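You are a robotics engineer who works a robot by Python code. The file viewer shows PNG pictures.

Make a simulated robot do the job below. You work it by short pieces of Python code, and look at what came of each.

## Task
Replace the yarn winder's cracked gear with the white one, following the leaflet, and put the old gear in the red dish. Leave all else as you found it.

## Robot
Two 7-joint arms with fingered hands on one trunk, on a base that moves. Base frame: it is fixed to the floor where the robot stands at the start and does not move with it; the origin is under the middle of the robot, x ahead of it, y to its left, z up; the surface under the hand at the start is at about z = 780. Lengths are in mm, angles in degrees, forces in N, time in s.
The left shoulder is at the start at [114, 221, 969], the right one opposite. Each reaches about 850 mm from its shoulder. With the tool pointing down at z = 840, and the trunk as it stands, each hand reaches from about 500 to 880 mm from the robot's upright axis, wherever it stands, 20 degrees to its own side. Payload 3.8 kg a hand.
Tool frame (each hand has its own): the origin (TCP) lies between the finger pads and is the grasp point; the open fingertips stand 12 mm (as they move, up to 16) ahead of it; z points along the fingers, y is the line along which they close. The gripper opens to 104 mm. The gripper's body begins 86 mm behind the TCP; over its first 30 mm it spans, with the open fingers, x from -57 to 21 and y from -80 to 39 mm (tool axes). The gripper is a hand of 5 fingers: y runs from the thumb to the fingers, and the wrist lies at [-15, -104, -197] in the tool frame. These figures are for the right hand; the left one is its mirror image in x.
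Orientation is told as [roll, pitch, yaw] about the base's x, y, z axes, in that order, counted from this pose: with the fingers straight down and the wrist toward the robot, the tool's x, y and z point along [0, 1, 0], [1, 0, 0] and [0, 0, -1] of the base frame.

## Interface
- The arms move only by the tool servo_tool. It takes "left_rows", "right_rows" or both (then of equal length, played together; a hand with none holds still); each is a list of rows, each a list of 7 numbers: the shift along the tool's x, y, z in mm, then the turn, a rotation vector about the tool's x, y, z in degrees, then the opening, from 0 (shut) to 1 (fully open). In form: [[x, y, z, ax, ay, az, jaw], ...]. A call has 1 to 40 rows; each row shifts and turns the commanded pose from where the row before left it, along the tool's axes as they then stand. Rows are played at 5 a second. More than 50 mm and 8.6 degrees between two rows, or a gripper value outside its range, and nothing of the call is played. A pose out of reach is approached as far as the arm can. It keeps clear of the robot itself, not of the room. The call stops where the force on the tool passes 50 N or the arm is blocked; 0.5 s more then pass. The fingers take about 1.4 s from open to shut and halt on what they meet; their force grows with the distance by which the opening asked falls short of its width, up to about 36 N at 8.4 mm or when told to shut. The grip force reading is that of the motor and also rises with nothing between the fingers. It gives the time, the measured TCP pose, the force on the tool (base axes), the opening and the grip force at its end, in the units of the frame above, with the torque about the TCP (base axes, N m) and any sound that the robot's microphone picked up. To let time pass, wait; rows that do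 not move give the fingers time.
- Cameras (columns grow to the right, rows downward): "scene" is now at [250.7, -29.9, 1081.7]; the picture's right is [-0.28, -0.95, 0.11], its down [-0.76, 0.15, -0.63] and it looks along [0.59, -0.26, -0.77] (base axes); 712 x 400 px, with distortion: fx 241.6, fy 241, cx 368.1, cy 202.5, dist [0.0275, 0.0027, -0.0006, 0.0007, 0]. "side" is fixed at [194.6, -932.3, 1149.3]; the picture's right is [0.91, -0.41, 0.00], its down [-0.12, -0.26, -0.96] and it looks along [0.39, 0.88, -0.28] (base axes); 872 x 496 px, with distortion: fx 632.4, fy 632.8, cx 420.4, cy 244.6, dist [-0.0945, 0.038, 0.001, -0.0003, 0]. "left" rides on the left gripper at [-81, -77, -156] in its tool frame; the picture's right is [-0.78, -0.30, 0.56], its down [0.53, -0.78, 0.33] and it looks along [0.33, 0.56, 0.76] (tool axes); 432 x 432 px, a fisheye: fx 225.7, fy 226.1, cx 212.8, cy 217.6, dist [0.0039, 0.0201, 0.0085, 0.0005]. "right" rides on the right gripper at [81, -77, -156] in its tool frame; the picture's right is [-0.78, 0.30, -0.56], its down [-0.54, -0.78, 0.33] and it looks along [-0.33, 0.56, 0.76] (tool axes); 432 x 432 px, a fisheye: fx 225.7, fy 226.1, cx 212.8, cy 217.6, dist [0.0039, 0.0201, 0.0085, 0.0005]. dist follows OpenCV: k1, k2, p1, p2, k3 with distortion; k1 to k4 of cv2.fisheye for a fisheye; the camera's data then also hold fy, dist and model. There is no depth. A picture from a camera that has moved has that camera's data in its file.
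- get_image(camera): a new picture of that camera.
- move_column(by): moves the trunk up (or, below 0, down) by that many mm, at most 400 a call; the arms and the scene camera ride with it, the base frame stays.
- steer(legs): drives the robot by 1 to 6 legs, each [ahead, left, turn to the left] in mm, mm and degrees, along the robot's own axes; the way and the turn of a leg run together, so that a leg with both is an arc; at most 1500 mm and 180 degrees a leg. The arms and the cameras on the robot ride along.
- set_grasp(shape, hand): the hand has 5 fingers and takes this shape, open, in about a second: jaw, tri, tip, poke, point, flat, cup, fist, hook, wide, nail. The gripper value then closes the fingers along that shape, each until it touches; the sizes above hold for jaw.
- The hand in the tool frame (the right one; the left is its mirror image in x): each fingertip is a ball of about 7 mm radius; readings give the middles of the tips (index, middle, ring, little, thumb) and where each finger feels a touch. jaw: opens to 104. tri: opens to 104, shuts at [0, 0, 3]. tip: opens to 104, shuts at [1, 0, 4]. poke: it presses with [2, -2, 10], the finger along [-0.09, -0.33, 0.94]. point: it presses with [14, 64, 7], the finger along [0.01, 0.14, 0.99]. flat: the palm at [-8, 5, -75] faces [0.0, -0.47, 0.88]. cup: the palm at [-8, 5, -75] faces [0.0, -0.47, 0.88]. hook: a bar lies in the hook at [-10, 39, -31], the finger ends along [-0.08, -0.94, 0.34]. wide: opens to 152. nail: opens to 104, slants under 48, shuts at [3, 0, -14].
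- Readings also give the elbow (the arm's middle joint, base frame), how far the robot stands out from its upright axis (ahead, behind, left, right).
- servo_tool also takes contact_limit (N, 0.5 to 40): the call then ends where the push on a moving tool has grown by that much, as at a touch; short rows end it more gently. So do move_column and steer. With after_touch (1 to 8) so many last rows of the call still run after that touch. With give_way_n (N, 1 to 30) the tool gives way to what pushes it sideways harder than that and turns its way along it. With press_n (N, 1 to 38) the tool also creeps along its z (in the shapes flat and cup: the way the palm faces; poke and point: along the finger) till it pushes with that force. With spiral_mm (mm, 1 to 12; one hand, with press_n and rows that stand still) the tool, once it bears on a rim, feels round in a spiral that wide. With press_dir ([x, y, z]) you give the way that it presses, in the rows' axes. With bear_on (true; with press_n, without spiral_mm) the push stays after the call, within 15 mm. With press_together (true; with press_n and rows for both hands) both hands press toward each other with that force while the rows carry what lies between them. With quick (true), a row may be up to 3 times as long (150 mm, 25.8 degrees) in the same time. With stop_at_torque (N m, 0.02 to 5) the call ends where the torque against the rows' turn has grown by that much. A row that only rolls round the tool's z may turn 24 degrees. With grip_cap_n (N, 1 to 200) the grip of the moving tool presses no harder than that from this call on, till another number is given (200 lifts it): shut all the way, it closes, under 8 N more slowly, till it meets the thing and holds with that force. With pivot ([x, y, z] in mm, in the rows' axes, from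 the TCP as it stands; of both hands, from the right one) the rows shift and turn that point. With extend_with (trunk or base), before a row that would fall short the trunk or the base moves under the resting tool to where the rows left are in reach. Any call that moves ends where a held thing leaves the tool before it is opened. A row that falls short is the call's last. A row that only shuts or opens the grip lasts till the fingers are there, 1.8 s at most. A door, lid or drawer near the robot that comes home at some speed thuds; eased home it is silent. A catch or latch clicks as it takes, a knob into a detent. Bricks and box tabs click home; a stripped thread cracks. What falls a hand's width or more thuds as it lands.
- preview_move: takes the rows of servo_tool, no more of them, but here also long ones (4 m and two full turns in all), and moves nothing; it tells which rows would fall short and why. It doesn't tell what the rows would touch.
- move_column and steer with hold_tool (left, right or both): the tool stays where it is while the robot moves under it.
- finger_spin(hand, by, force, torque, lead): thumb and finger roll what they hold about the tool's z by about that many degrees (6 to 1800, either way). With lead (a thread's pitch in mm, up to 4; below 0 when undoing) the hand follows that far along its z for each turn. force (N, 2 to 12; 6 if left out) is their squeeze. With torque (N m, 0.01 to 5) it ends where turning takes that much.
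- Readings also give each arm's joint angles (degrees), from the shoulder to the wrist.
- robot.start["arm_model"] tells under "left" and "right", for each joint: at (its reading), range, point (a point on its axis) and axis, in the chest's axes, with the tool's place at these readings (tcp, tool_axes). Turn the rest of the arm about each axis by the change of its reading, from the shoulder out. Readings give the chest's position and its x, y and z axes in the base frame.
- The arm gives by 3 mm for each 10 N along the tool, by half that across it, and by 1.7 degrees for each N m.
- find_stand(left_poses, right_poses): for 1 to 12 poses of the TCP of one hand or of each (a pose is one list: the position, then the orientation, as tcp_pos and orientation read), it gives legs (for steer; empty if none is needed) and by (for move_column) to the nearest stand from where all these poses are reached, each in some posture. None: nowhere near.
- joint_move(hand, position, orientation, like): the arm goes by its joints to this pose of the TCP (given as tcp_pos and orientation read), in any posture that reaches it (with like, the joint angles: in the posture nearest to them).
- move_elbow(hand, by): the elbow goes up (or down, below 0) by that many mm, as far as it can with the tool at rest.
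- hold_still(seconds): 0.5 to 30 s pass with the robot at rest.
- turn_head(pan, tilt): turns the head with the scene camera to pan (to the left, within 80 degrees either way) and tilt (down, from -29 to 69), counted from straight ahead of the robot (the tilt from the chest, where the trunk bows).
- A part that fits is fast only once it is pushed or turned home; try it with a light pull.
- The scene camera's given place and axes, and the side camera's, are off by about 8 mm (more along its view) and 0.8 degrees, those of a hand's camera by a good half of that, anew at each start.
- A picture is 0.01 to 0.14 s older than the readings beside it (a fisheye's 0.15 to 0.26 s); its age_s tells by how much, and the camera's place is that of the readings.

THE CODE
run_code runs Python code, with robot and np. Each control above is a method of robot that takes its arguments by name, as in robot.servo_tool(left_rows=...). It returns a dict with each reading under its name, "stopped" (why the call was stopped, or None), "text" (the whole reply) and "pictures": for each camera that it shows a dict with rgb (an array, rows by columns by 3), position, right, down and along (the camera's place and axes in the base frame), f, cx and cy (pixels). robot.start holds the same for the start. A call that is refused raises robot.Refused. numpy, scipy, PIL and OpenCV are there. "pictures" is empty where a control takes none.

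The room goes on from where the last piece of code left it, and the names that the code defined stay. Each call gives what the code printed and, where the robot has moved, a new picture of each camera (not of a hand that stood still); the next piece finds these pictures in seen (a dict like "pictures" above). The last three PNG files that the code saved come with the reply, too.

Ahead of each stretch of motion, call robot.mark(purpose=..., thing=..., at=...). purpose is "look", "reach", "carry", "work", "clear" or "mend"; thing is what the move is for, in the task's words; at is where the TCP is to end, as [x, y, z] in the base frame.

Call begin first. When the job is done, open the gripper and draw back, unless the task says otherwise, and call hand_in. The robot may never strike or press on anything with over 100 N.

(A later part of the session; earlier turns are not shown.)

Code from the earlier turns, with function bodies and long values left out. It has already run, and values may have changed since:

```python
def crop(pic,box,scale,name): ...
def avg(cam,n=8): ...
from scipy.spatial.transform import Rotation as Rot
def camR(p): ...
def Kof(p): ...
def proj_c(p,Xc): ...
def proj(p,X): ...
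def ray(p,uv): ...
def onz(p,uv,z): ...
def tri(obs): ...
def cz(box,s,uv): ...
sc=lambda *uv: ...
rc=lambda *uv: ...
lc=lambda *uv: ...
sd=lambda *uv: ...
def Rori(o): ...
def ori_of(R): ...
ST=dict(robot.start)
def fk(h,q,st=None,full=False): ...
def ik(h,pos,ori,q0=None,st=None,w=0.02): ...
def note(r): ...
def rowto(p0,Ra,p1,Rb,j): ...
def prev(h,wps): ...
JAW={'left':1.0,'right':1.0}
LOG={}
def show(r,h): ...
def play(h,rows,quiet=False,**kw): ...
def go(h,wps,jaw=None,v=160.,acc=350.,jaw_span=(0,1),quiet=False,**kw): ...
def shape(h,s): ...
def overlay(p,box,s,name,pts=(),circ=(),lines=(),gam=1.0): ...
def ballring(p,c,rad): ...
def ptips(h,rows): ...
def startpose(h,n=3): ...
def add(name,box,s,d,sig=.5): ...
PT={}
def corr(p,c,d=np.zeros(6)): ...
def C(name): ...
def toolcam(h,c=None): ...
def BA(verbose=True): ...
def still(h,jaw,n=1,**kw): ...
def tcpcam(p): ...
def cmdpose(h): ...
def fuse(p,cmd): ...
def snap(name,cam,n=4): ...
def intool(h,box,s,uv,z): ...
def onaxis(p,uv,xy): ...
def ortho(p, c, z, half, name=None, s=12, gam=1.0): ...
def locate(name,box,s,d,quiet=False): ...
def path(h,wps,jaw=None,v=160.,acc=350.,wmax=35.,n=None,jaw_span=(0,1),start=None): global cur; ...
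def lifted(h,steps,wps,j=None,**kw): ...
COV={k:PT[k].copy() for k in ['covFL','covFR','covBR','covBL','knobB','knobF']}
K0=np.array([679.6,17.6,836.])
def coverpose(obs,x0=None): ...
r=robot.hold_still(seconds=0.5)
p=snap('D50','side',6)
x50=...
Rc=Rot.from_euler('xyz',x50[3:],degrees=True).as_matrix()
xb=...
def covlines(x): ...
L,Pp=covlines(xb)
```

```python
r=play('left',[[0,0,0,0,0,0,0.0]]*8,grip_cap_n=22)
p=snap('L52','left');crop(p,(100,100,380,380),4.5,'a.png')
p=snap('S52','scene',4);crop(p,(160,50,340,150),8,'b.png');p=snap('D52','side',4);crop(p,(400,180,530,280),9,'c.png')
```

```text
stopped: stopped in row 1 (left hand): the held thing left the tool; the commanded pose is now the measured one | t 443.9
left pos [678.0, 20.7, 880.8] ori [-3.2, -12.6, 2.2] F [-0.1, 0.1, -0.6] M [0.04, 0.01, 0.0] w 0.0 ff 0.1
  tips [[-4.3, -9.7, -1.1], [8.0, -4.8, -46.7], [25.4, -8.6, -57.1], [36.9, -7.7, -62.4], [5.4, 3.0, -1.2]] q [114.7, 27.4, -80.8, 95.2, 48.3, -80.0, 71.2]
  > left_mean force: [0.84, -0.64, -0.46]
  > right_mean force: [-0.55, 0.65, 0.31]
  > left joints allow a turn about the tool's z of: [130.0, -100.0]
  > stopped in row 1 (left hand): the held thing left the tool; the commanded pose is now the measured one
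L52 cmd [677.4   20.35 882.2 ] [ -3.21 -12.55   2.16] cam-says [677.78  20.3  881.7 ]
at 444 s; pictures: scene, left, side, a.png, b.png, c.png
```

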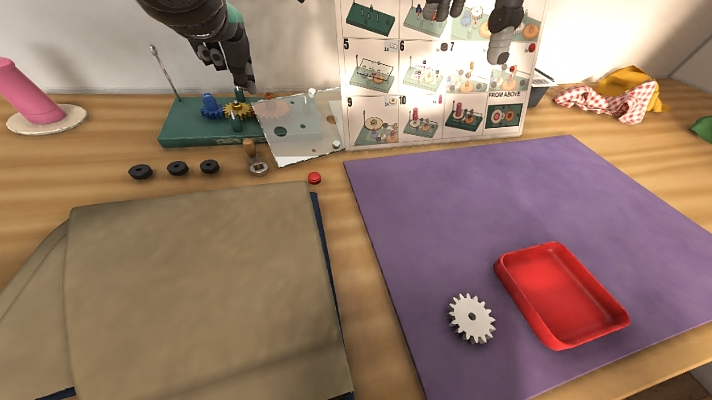

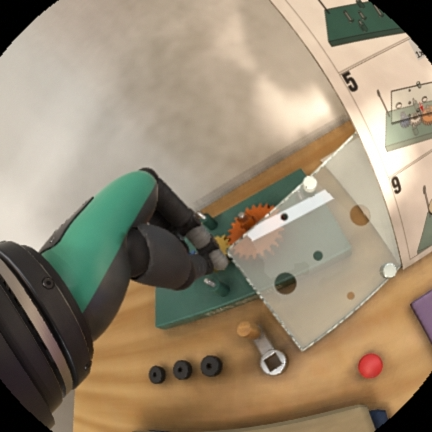

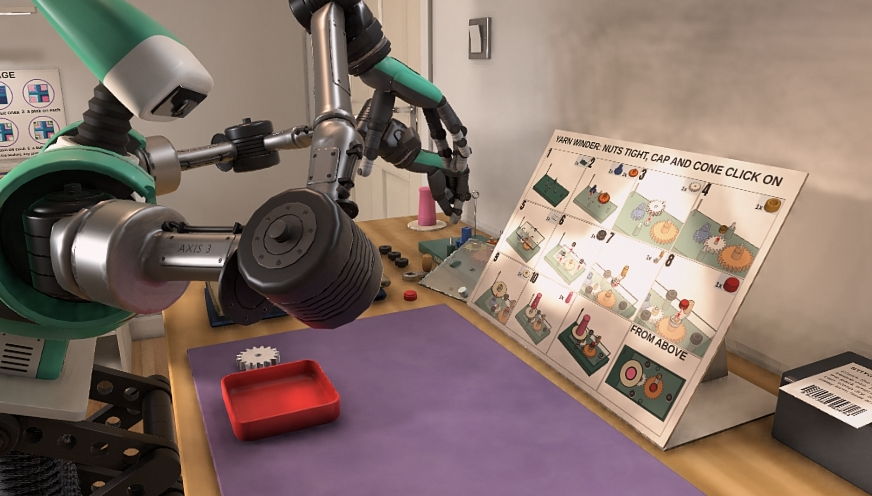

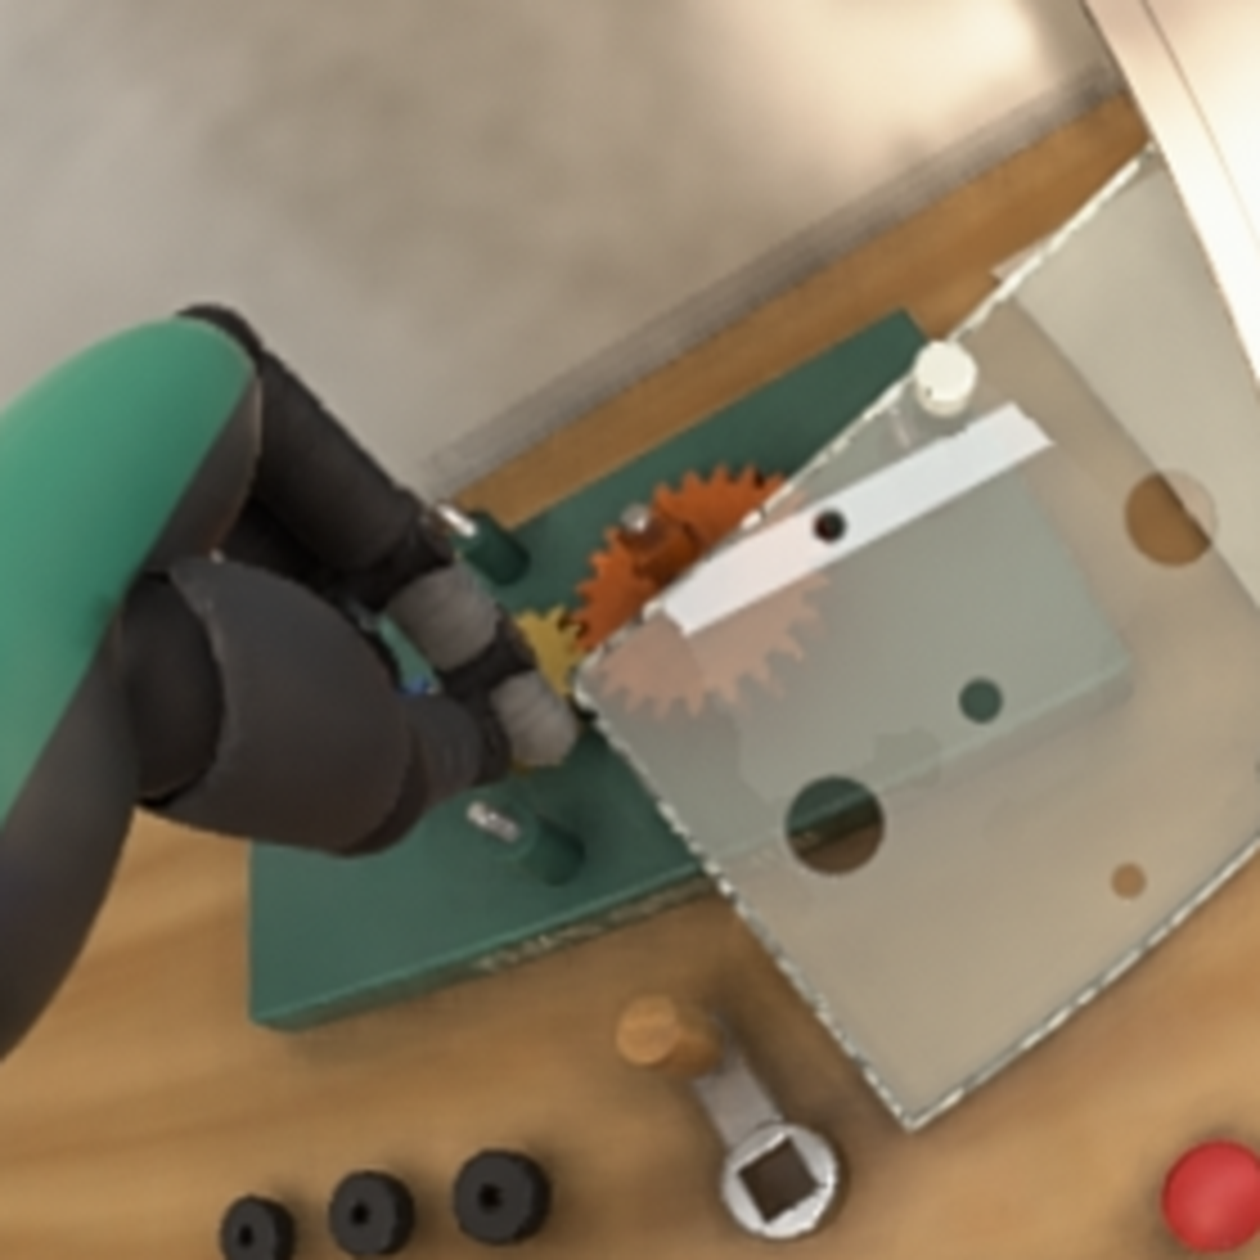

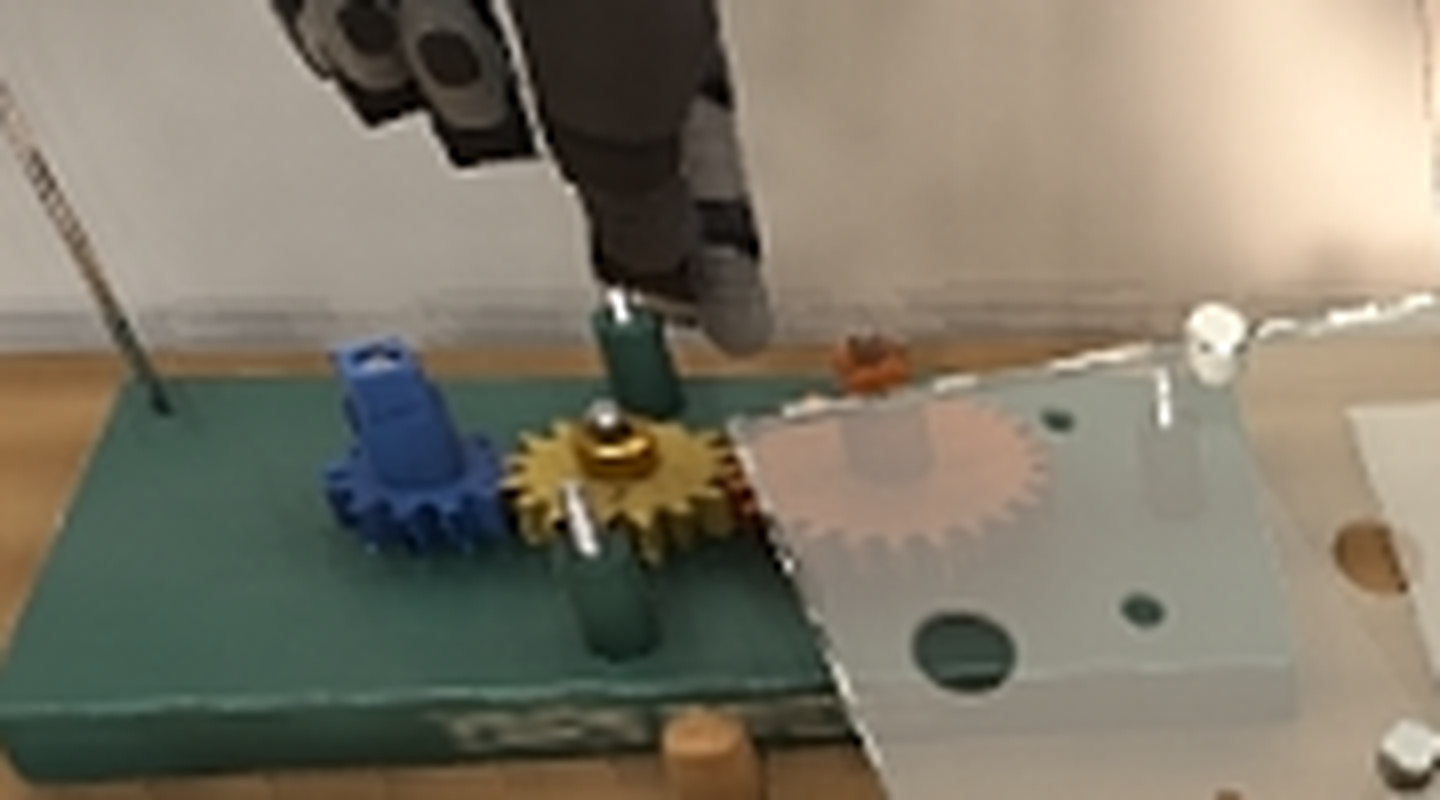

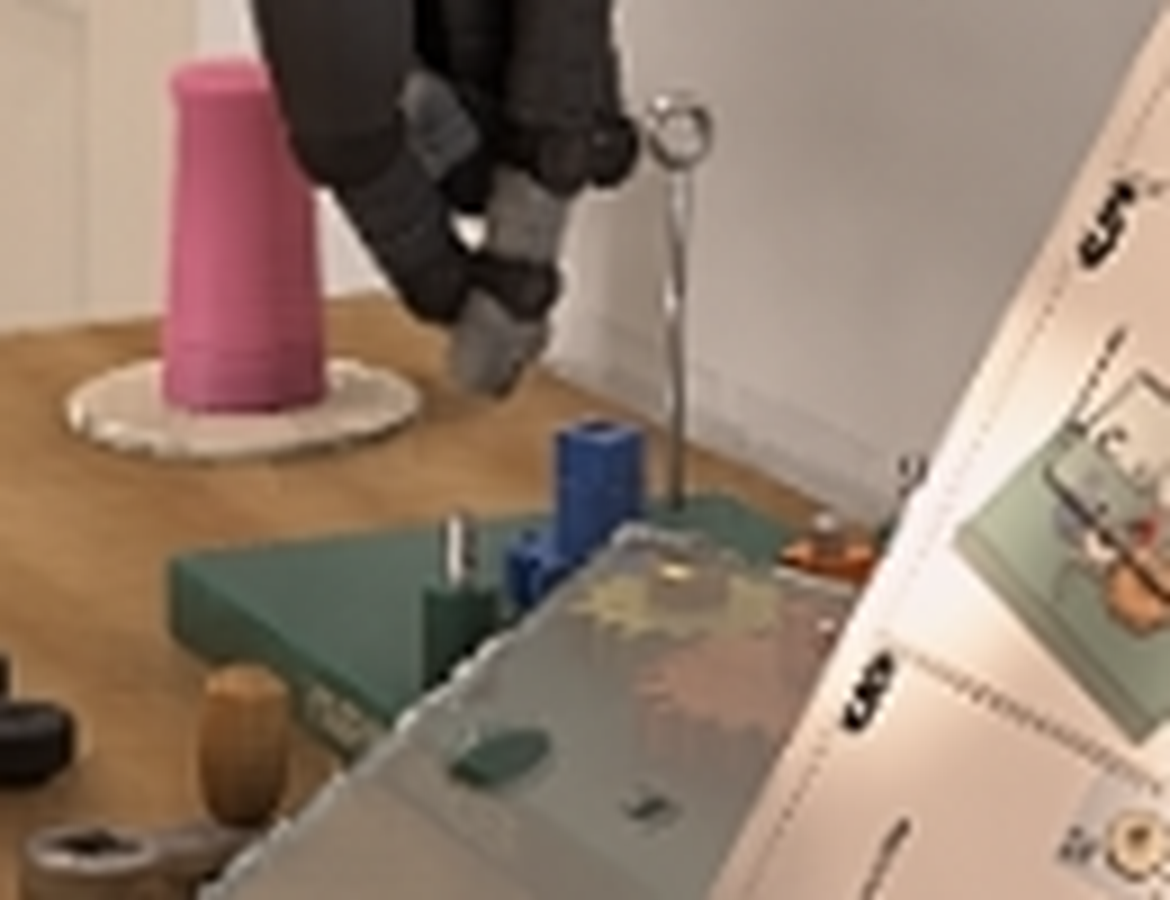

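```python
snap('L53','left',6);snap('S53','scene',6);snap('D53','side',6)
crop(LOG['L53'],(130,110,432,412),3.5,'a.png');crop(LOG['S53'],(200,40,420,220),5,'b.png');crop(LOG['D53'],(330,150,650,370),3.5,'c.png')
print(np.abs(LOG['S53']['rgb'].astype(int)-LOG['S52']['rgb']).max())
```

```text
L53 cmd [677.4   20.35 882.2 ] [ -3.21 -12.55   2.16] cam-says [677.78  20.3  881.7 ]
3
at 444 s; pictures: scene, side, a.png, b.png, c.png
```

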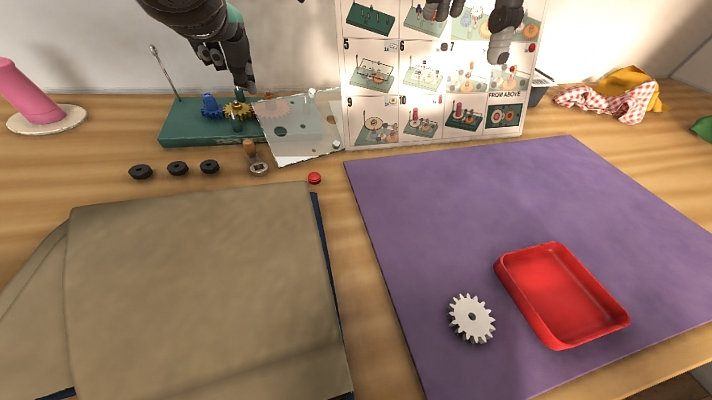

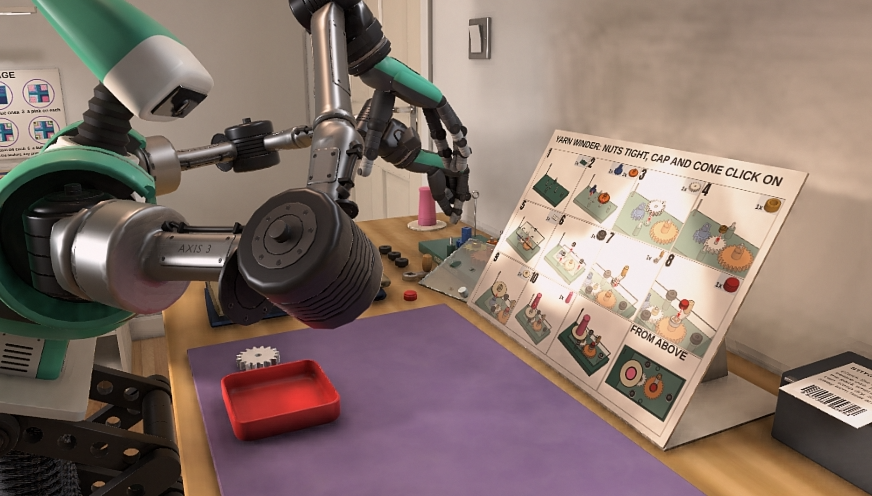

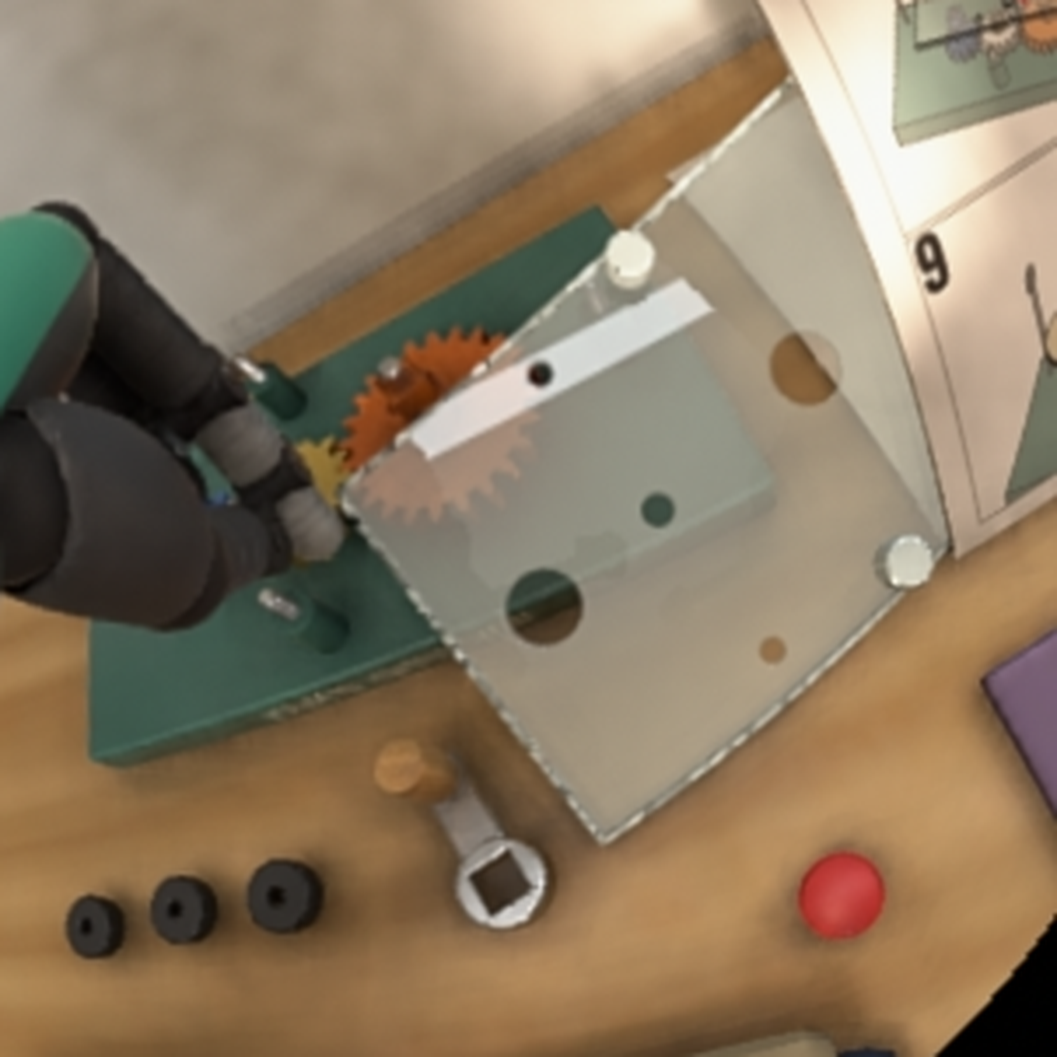

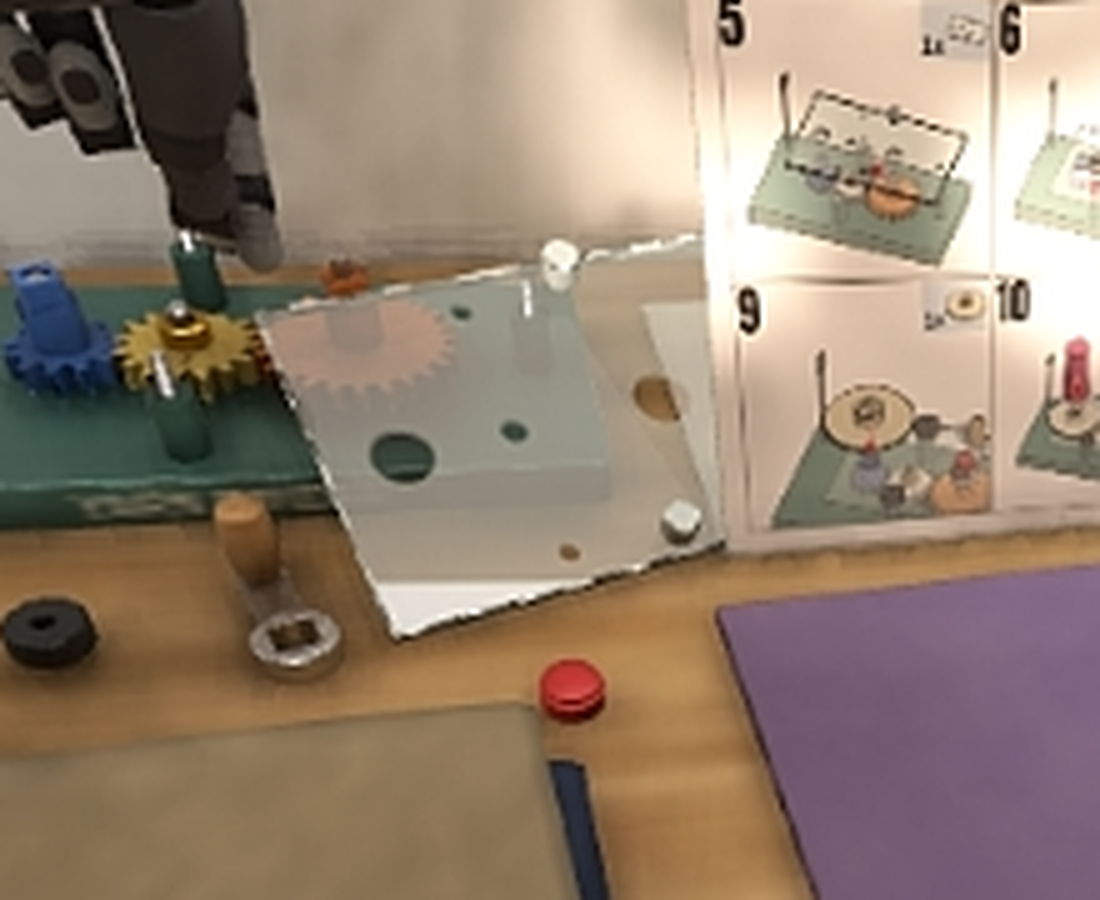

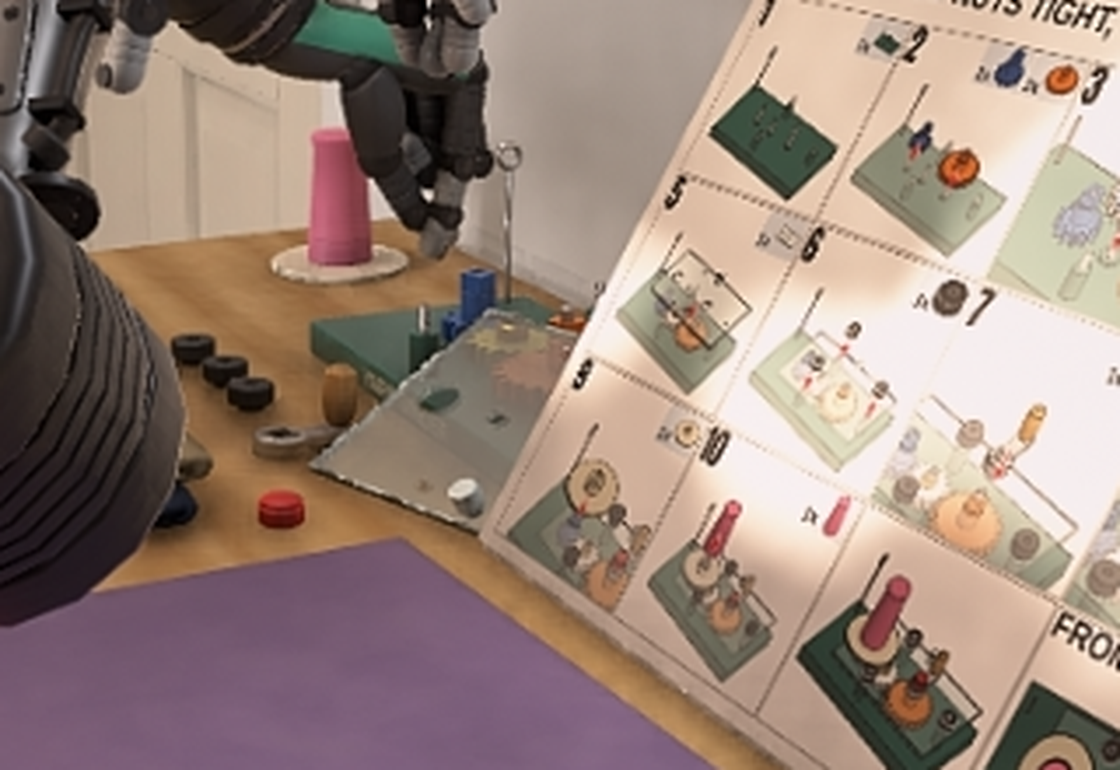

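```python
bl=(130,110,432,412);bs=(200,40,420,220);bd=(330,150,650,370)
locate('L53',bl,3.5,{'baseFL':(89,752),'pinO':(390,371),'studF':(267,597)})
obs=[('L53',bl,3.5,{'covBL':(345,490),'covFL':(603,840),'knobB':(629,258),'knobF':(907,561)}),
('S53',bs,5,{'covBL':(255,315),'covFL':(398,638),'knobB':(560,262),'knobF':(681,520)}),
('D53',bd,3.5,{'covFL':(311,466),'covBL':(492,311),'knobF':(463,493)})]
xc=coverpose(obs,np.array([-50,-130,-40,0,-25,15]))
L,K=covlines(xc)
for l in L: print(l[0])
print(K)
overlay(C('L53'),bl,3.5,'a.png',pts=K+[PT['pinO'],PT['studR']],lines=L)
overlay(C('S53'),bs,5,'b.png',pts=K+[PT['pinO'],PT['studR']],lines=L)
overlay(C('D53'),bd,3.5,'c.png',pts=K+[PT['pinO'],PT['studR']],lines=L)
```

```text
L53 shift [-0.44 -0.33  0.29 -0.1   0.03  0.12] res px [ 0.8  1.5 -0.2 -0.6 -0.5 -0.5]
  true TCP [676.99  20.09 881.84] [ -3.26 -12.52   2.27]  minus cmd [-0.41 -0.26 -0.36]
knob [ 625.3  -109.58  795.21] rpy [ -1.24 -24.74  16.81] res [-1.2  0.6  0.1 -0.4  0.6 -0.4 -0.6  0.5  0.8  0.7 -0.3  0.   0.7  0.1  0.5  0.1  0.  -0.3 -0.2  0.3  1.  -0.7]
[593.69  -4.34 782.54]
[ 647.   -208.54  783.94]
[ 762.75 -178.06  839.04]
[708.47  26.45 837.11]
[array([ 623.08, -110.14,  800.09]), array([723.53, -83.68, 848.02])]
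at 444 s; pictures: a.png, b.png, c.png
```

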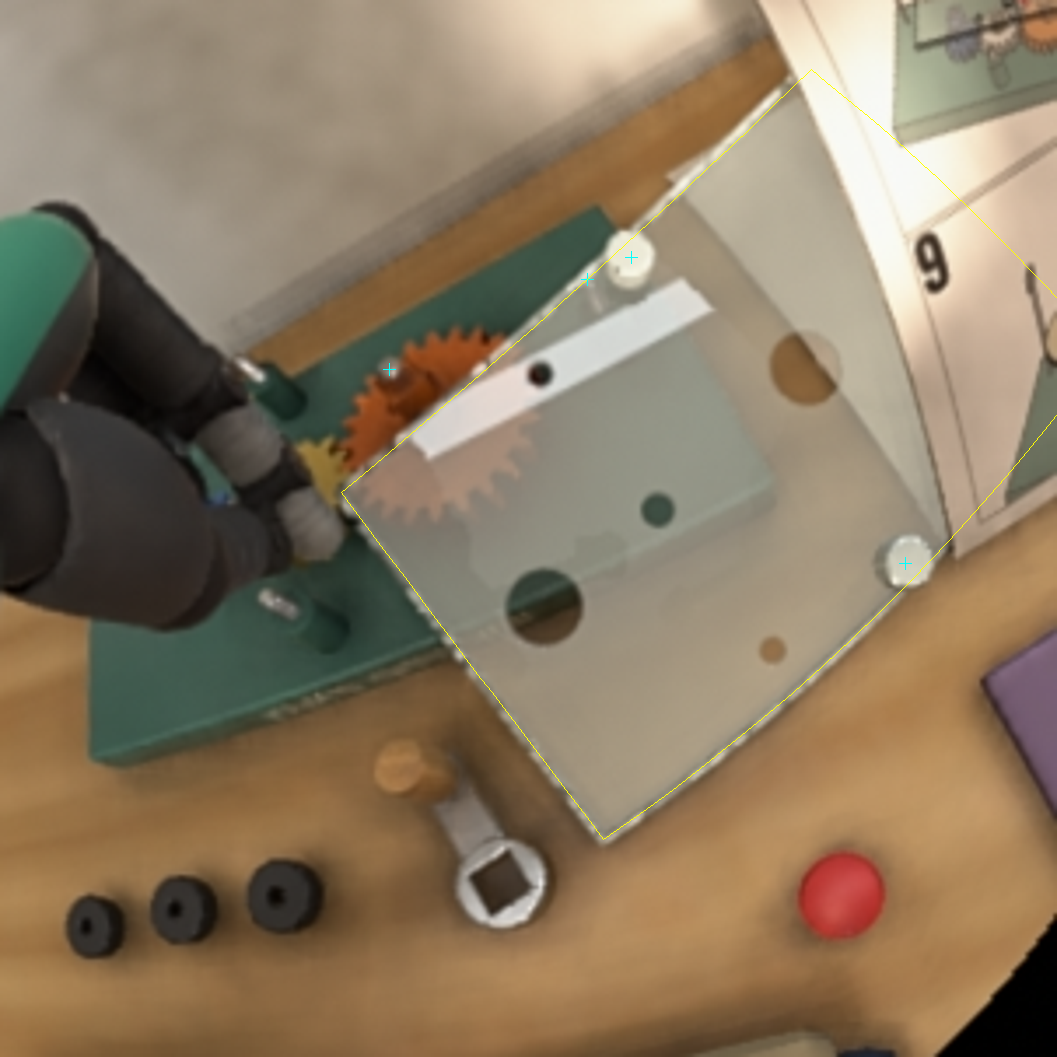

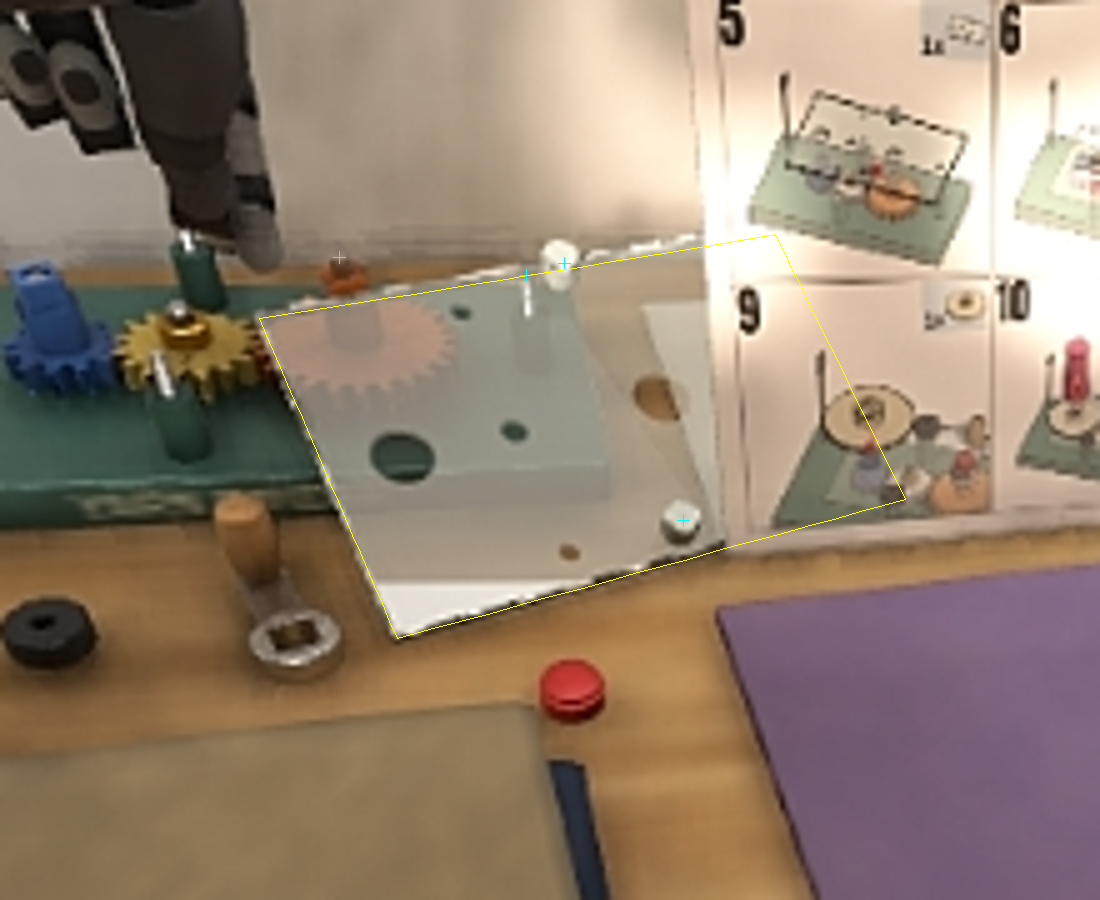

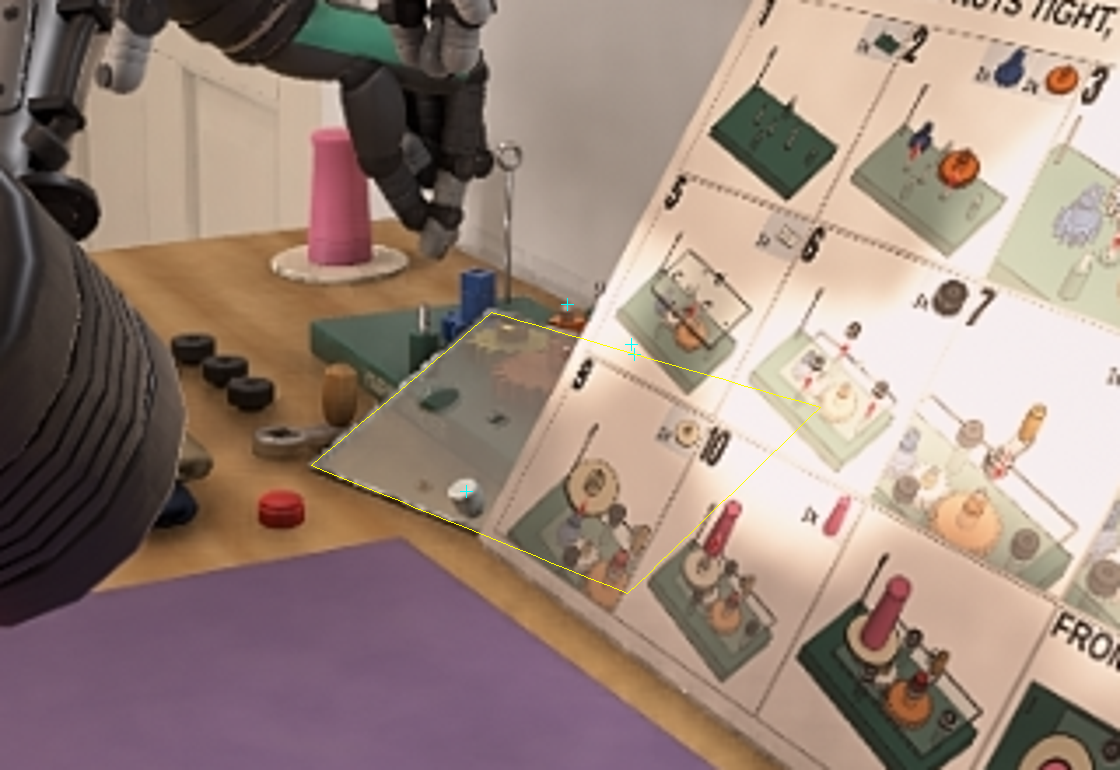

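```python
Rc=Rot.from_euler('xyz',xc[3:],degrees=True).as_matrix()
cw=lambda X,x=xc:K0+x[:3]+Rot.from_euler('xyz',x[3:],degrees=True).as_matrix()@(np.array(X,float)-K0)
kF=cw([679.57,17.59,837]);kB=cw([793.91,13.86,837]);print(kF,kB)
u=(kB-kF)/np.linalg.norm(kB-kF);n=Rc[:,2];v=np.cross(n,u)
Rg=np.array([v,u,-n]).T;og=ori_of(Rg);print(og,u,v,n)
mid=(kF+kB)/2
robot.mark(purpose='mend',thing='clear cover',at=[float(a) for a in mid])
print(prev('left',[(mid+45*n,og),(mid,og),(mid+[20,15,50],og+[0,-8,0]),(mid+[30,25,80],og+[0,-8,0]),(mid+[30,130,90],og+[0,-8,-10])]))
shape('left','wide')
p,R=cmdpose('left')
for j in [1,.95,.9,.85,.8,.75,.7]:
    print(j,((ptips('left',[[0,0,0,0,0,0,j]])-p)@R).round(1).tolist())
```

```text
[ 624.87 -109.7   796.1 ] [725.32 -83.24 844.03]
[ -0.37 -24.77  14.76] [0.88 0.23 0.42] [-0.25  0.97 -0.01] [-0.41 -0.1   0.91]
every row is in reach
left fingertips at the last pose, as now bent (base frame): [[697.0, 29.0, 906.0], [676.0, 39.0, 948.0], [666.0, 56.0, 953.0], [662.0, 67.0, 958.0], [707.0, 40.0, 913.0]]
stopped: None | t 444.8
left pos [678.1, 20.8, 880.7] ori [-3.2, -12.6, 2.2] F [-0.3, 0.3, 0.4] M [0.02, 0.01, -0.01] w 147.6 ff 0.0
  tips [[-5.1, 81.9, -12.5], [11.3, 81.0, -11.6], [28.7, 79.8, -15.4], [46.4, 68.6, -28.8], [1.0, -80.3, -11.5]] q [114.7, 27.4, -80.8, 95.2, 48.3, -80.0, 71.2]
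1 [[-5.1, 81.4, -13.1], [11.0, 80.6, -12.1], [27.9, 79.7, -15.3], [46.7, 69.0, -29.1], [1.0, -79.7, -11.4]]
0.95 [[-5.1, 81.4, -13.1], [11.0, 80.6, -12.1], [27.9, 79.7, -15.3], [46.7, 69.0, -29.1], [1.0, -79.7, -11.4]]
0.9 [[-5.1, 81.4, -13.1], [11.0, 80.6, -12.1], [27.9, 79.7, -15.3], [46.7, 69.0, -29.1], [1.0, -79.7, -11.4]]
0.85 [[-5.1, 81.4, -13.1], [11.0, 80.6, -12.1], [27.9, 79.7, -15.3], [46.7, 69.0, -29.1], [1.0, -79.7, -11.4]]
0.8 [[-5.1, 81.4, -13.1], [11.0, 80.6, -12.1], [27.9, 79.7, -15.3], [46.7, 69.0, -29.1], [1.0, -79.7, -11.4]]
0.75 [[-5.1, 81.4, -13.1], [11.0, 80.6, -12.1], [27.9, 79.7, -15.3], [46.7, 69.0, -29.1], [1.0, -79.7, -11.4]]
0.7 [[-5.1, 81.4, -13.1], [11.0, 80.6, -12.1], [27.9, 79.7, -15.3], [46.7, 69.0, -29.1], [1.0, -79.7, -11.4]]
at 445 s; pictures: scene, left, side
```

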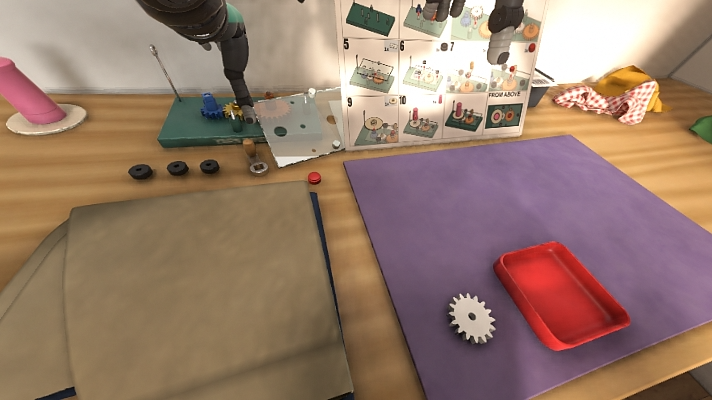

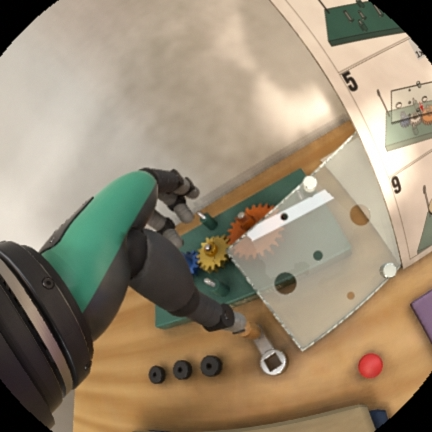

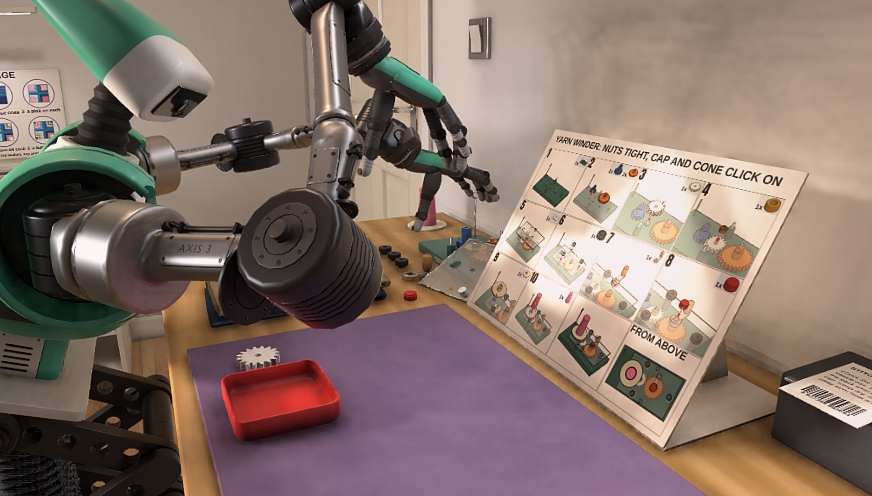

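```python
og2=og+[0,0,-0.8];G=mid-2*v
r=go('left',[(G+50*n+[0,25,0],og2),(G+20*n,og2)],jaw=0.91,v=130)
snap('L54','left',6);snap('S54','scene',4);snap('D54','side',4)
crop(LOG['L54'],(130,110,432,412),3.5,'a.png');crop(LOG['S54'],(200,40,420,220),5,'b.png');crop(LOG['D54'],(330,150,650,370),3.5,'c.png')
```

```text
stopped: None | t 446.9
left pos [667.2, -101.9, 838.4] ori [-0.4, -24.5, 13.9] F [-0.3, -0.3, -0.2] M [0.0, 0.0, 0.04] w 139.2 ff 0.1
  tips [[-5.6, 74.0, -7.9], [11.5, 76.3, -7.7], [26.4, 76.5, -11.3], [44.1, 73.2, -32.3], [0.6, -72.2, -5.4]] q [112.6, -0.4, -90.5, 79.4, 29.7, -92.8, 92.2]
  > left joints allow a turn about the tool's z of: [140.0, -40.0]
L54 cmd [ 667.7  -100.55  838.  ] [ -0.36 -24.77  13.94] cam-says [ 670.25 -103.1   837.37]
at 447 s; pictures: scene, left, side, a.png, b.png, c.png
```

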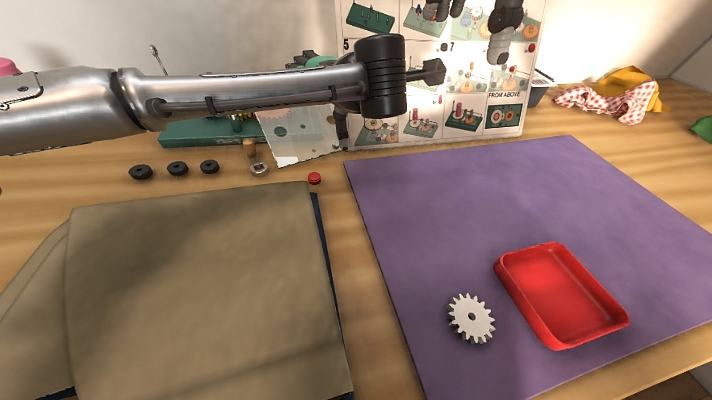

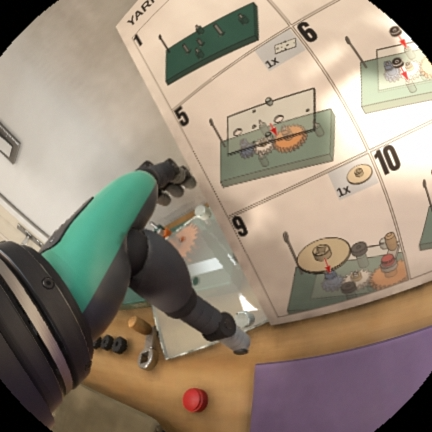

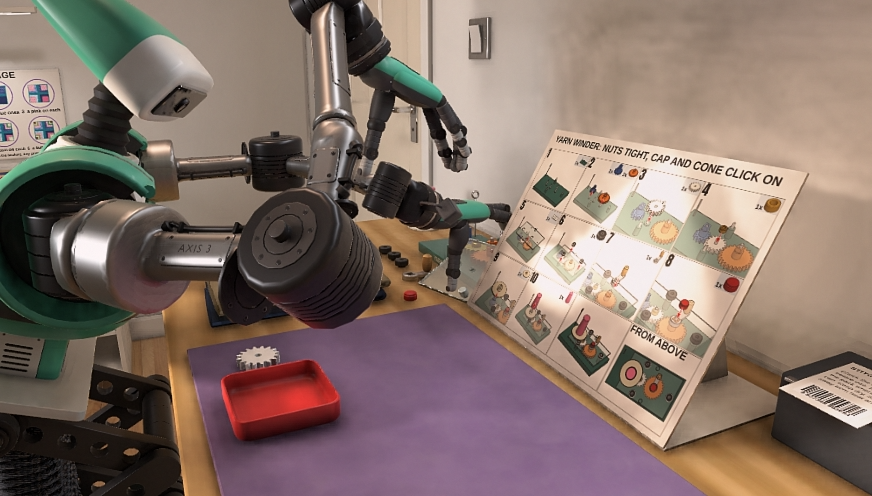

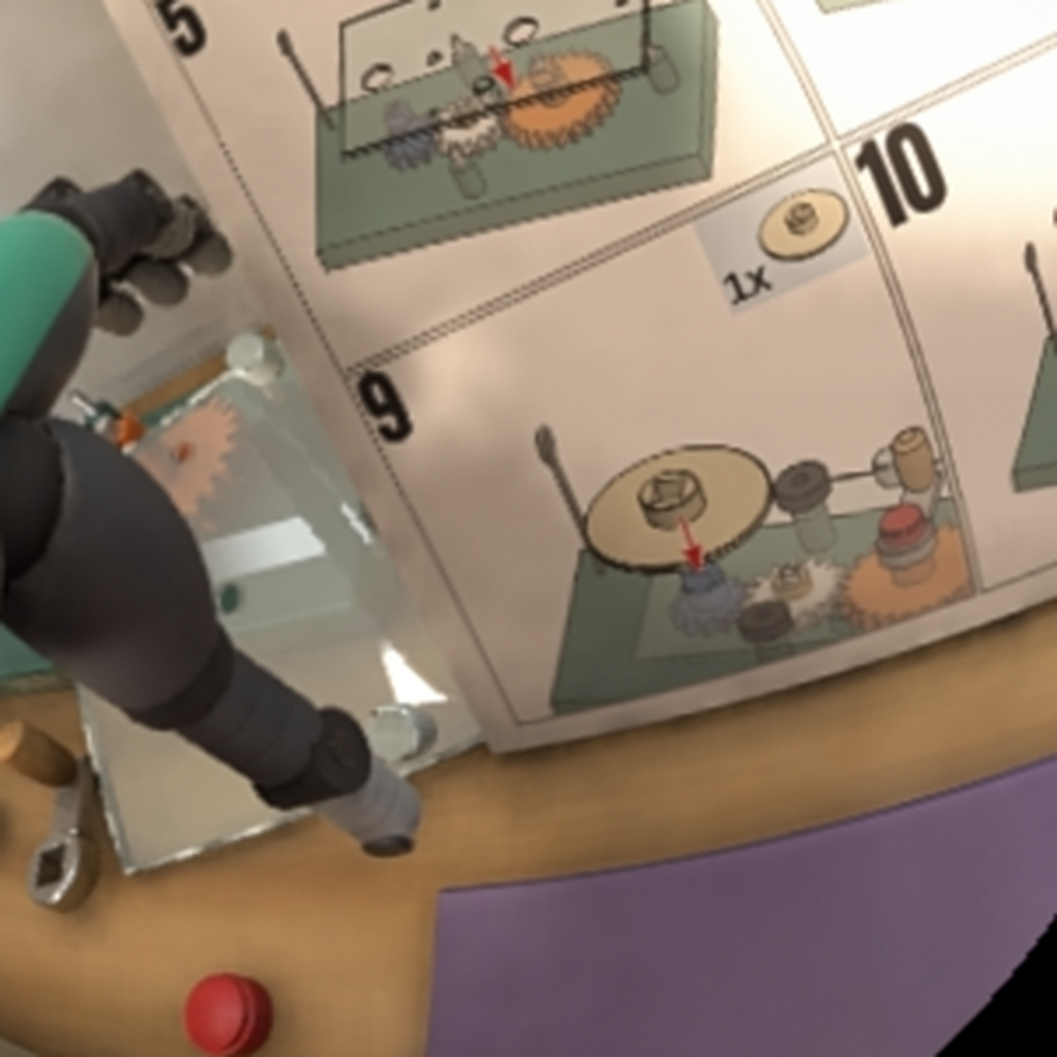

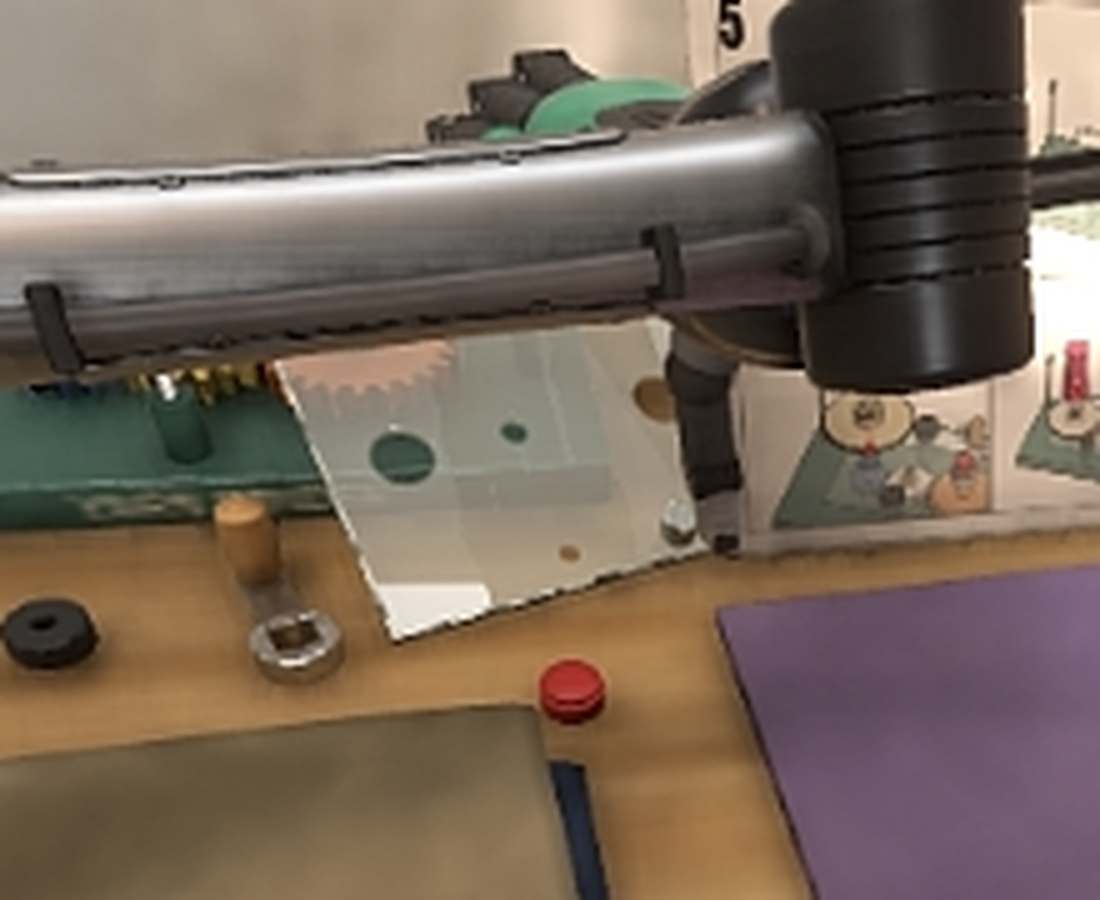

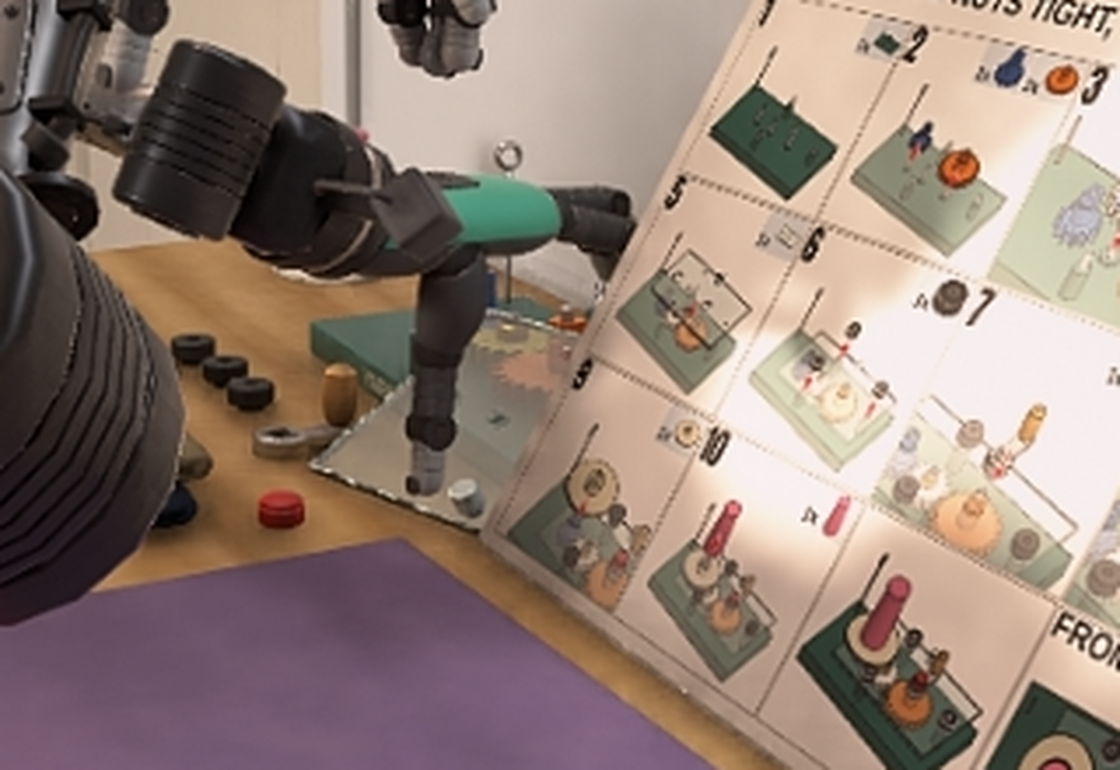

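```python
def tipsw(h):
    return ptips(h,[[0,0,0,0,0,0,JAW[h]]])
def ring(c,R,rad,nn=24):
    a=np.linspace(0,2*np.pi,nn+1);P=np.array(c)+rad*(np.outer(np.cos(a),R[:,0])+np.outer(np.sin(a),R[:,1]))
    return [(P[i],P[i+1]) for i in range(nn)]
def ballring(p,c,rad=7):
    d=np.array(c)-p['position'];d/=np.linalg.norm(d);a=np.cross(d,[0,0,1.]);a/=np.linalg.norm(a);return ring(c,np.array([a,np.cross(d,a),d]).T,rad)
T=tipsw('left');print(T);p,R=cmdpose('left');print(((T-p)@R).round(1))
L,K=covlines(xc)
c=C('L54');b=(140,140,300,380)
ls=L+ring(K[0],Rc,7)+ring(K[1],Rc,7)
for t in T: ls+=ballring(c,t)
overlay(c,b,5,'a.png',lines=ls,pts=[PT['pinO'],PT['nutF']*0+[605.4,99.6,793.5]])
crop(c,b,5,'b.png')
c=C('D54');b=(410,230,500,320);ls=L+ring(K[0],Rc,7)+ring(K[1],Rc,7)+ballring(c,T[4]);overlay(c,b,10,'c.png',lines=ls)
```

```text
[[ 731.  -91.  876.]
 [ 728.  -74.  877.]
 [ 725.  -59.  880.]
 [ 708.  -45.  897.]
 [ 603. -117.  814.]]
[[ -6.   73.8  -7.8]
 [ 11.2  75.3  -8.3]
 [ 26.5  77.2 -10.8]
 [ 44.   72.4 -31.9]
 [ -0.4 -70.7  -6.2]]
at 447 s; pictures: scene, side, a.png, b.png, c.png
```

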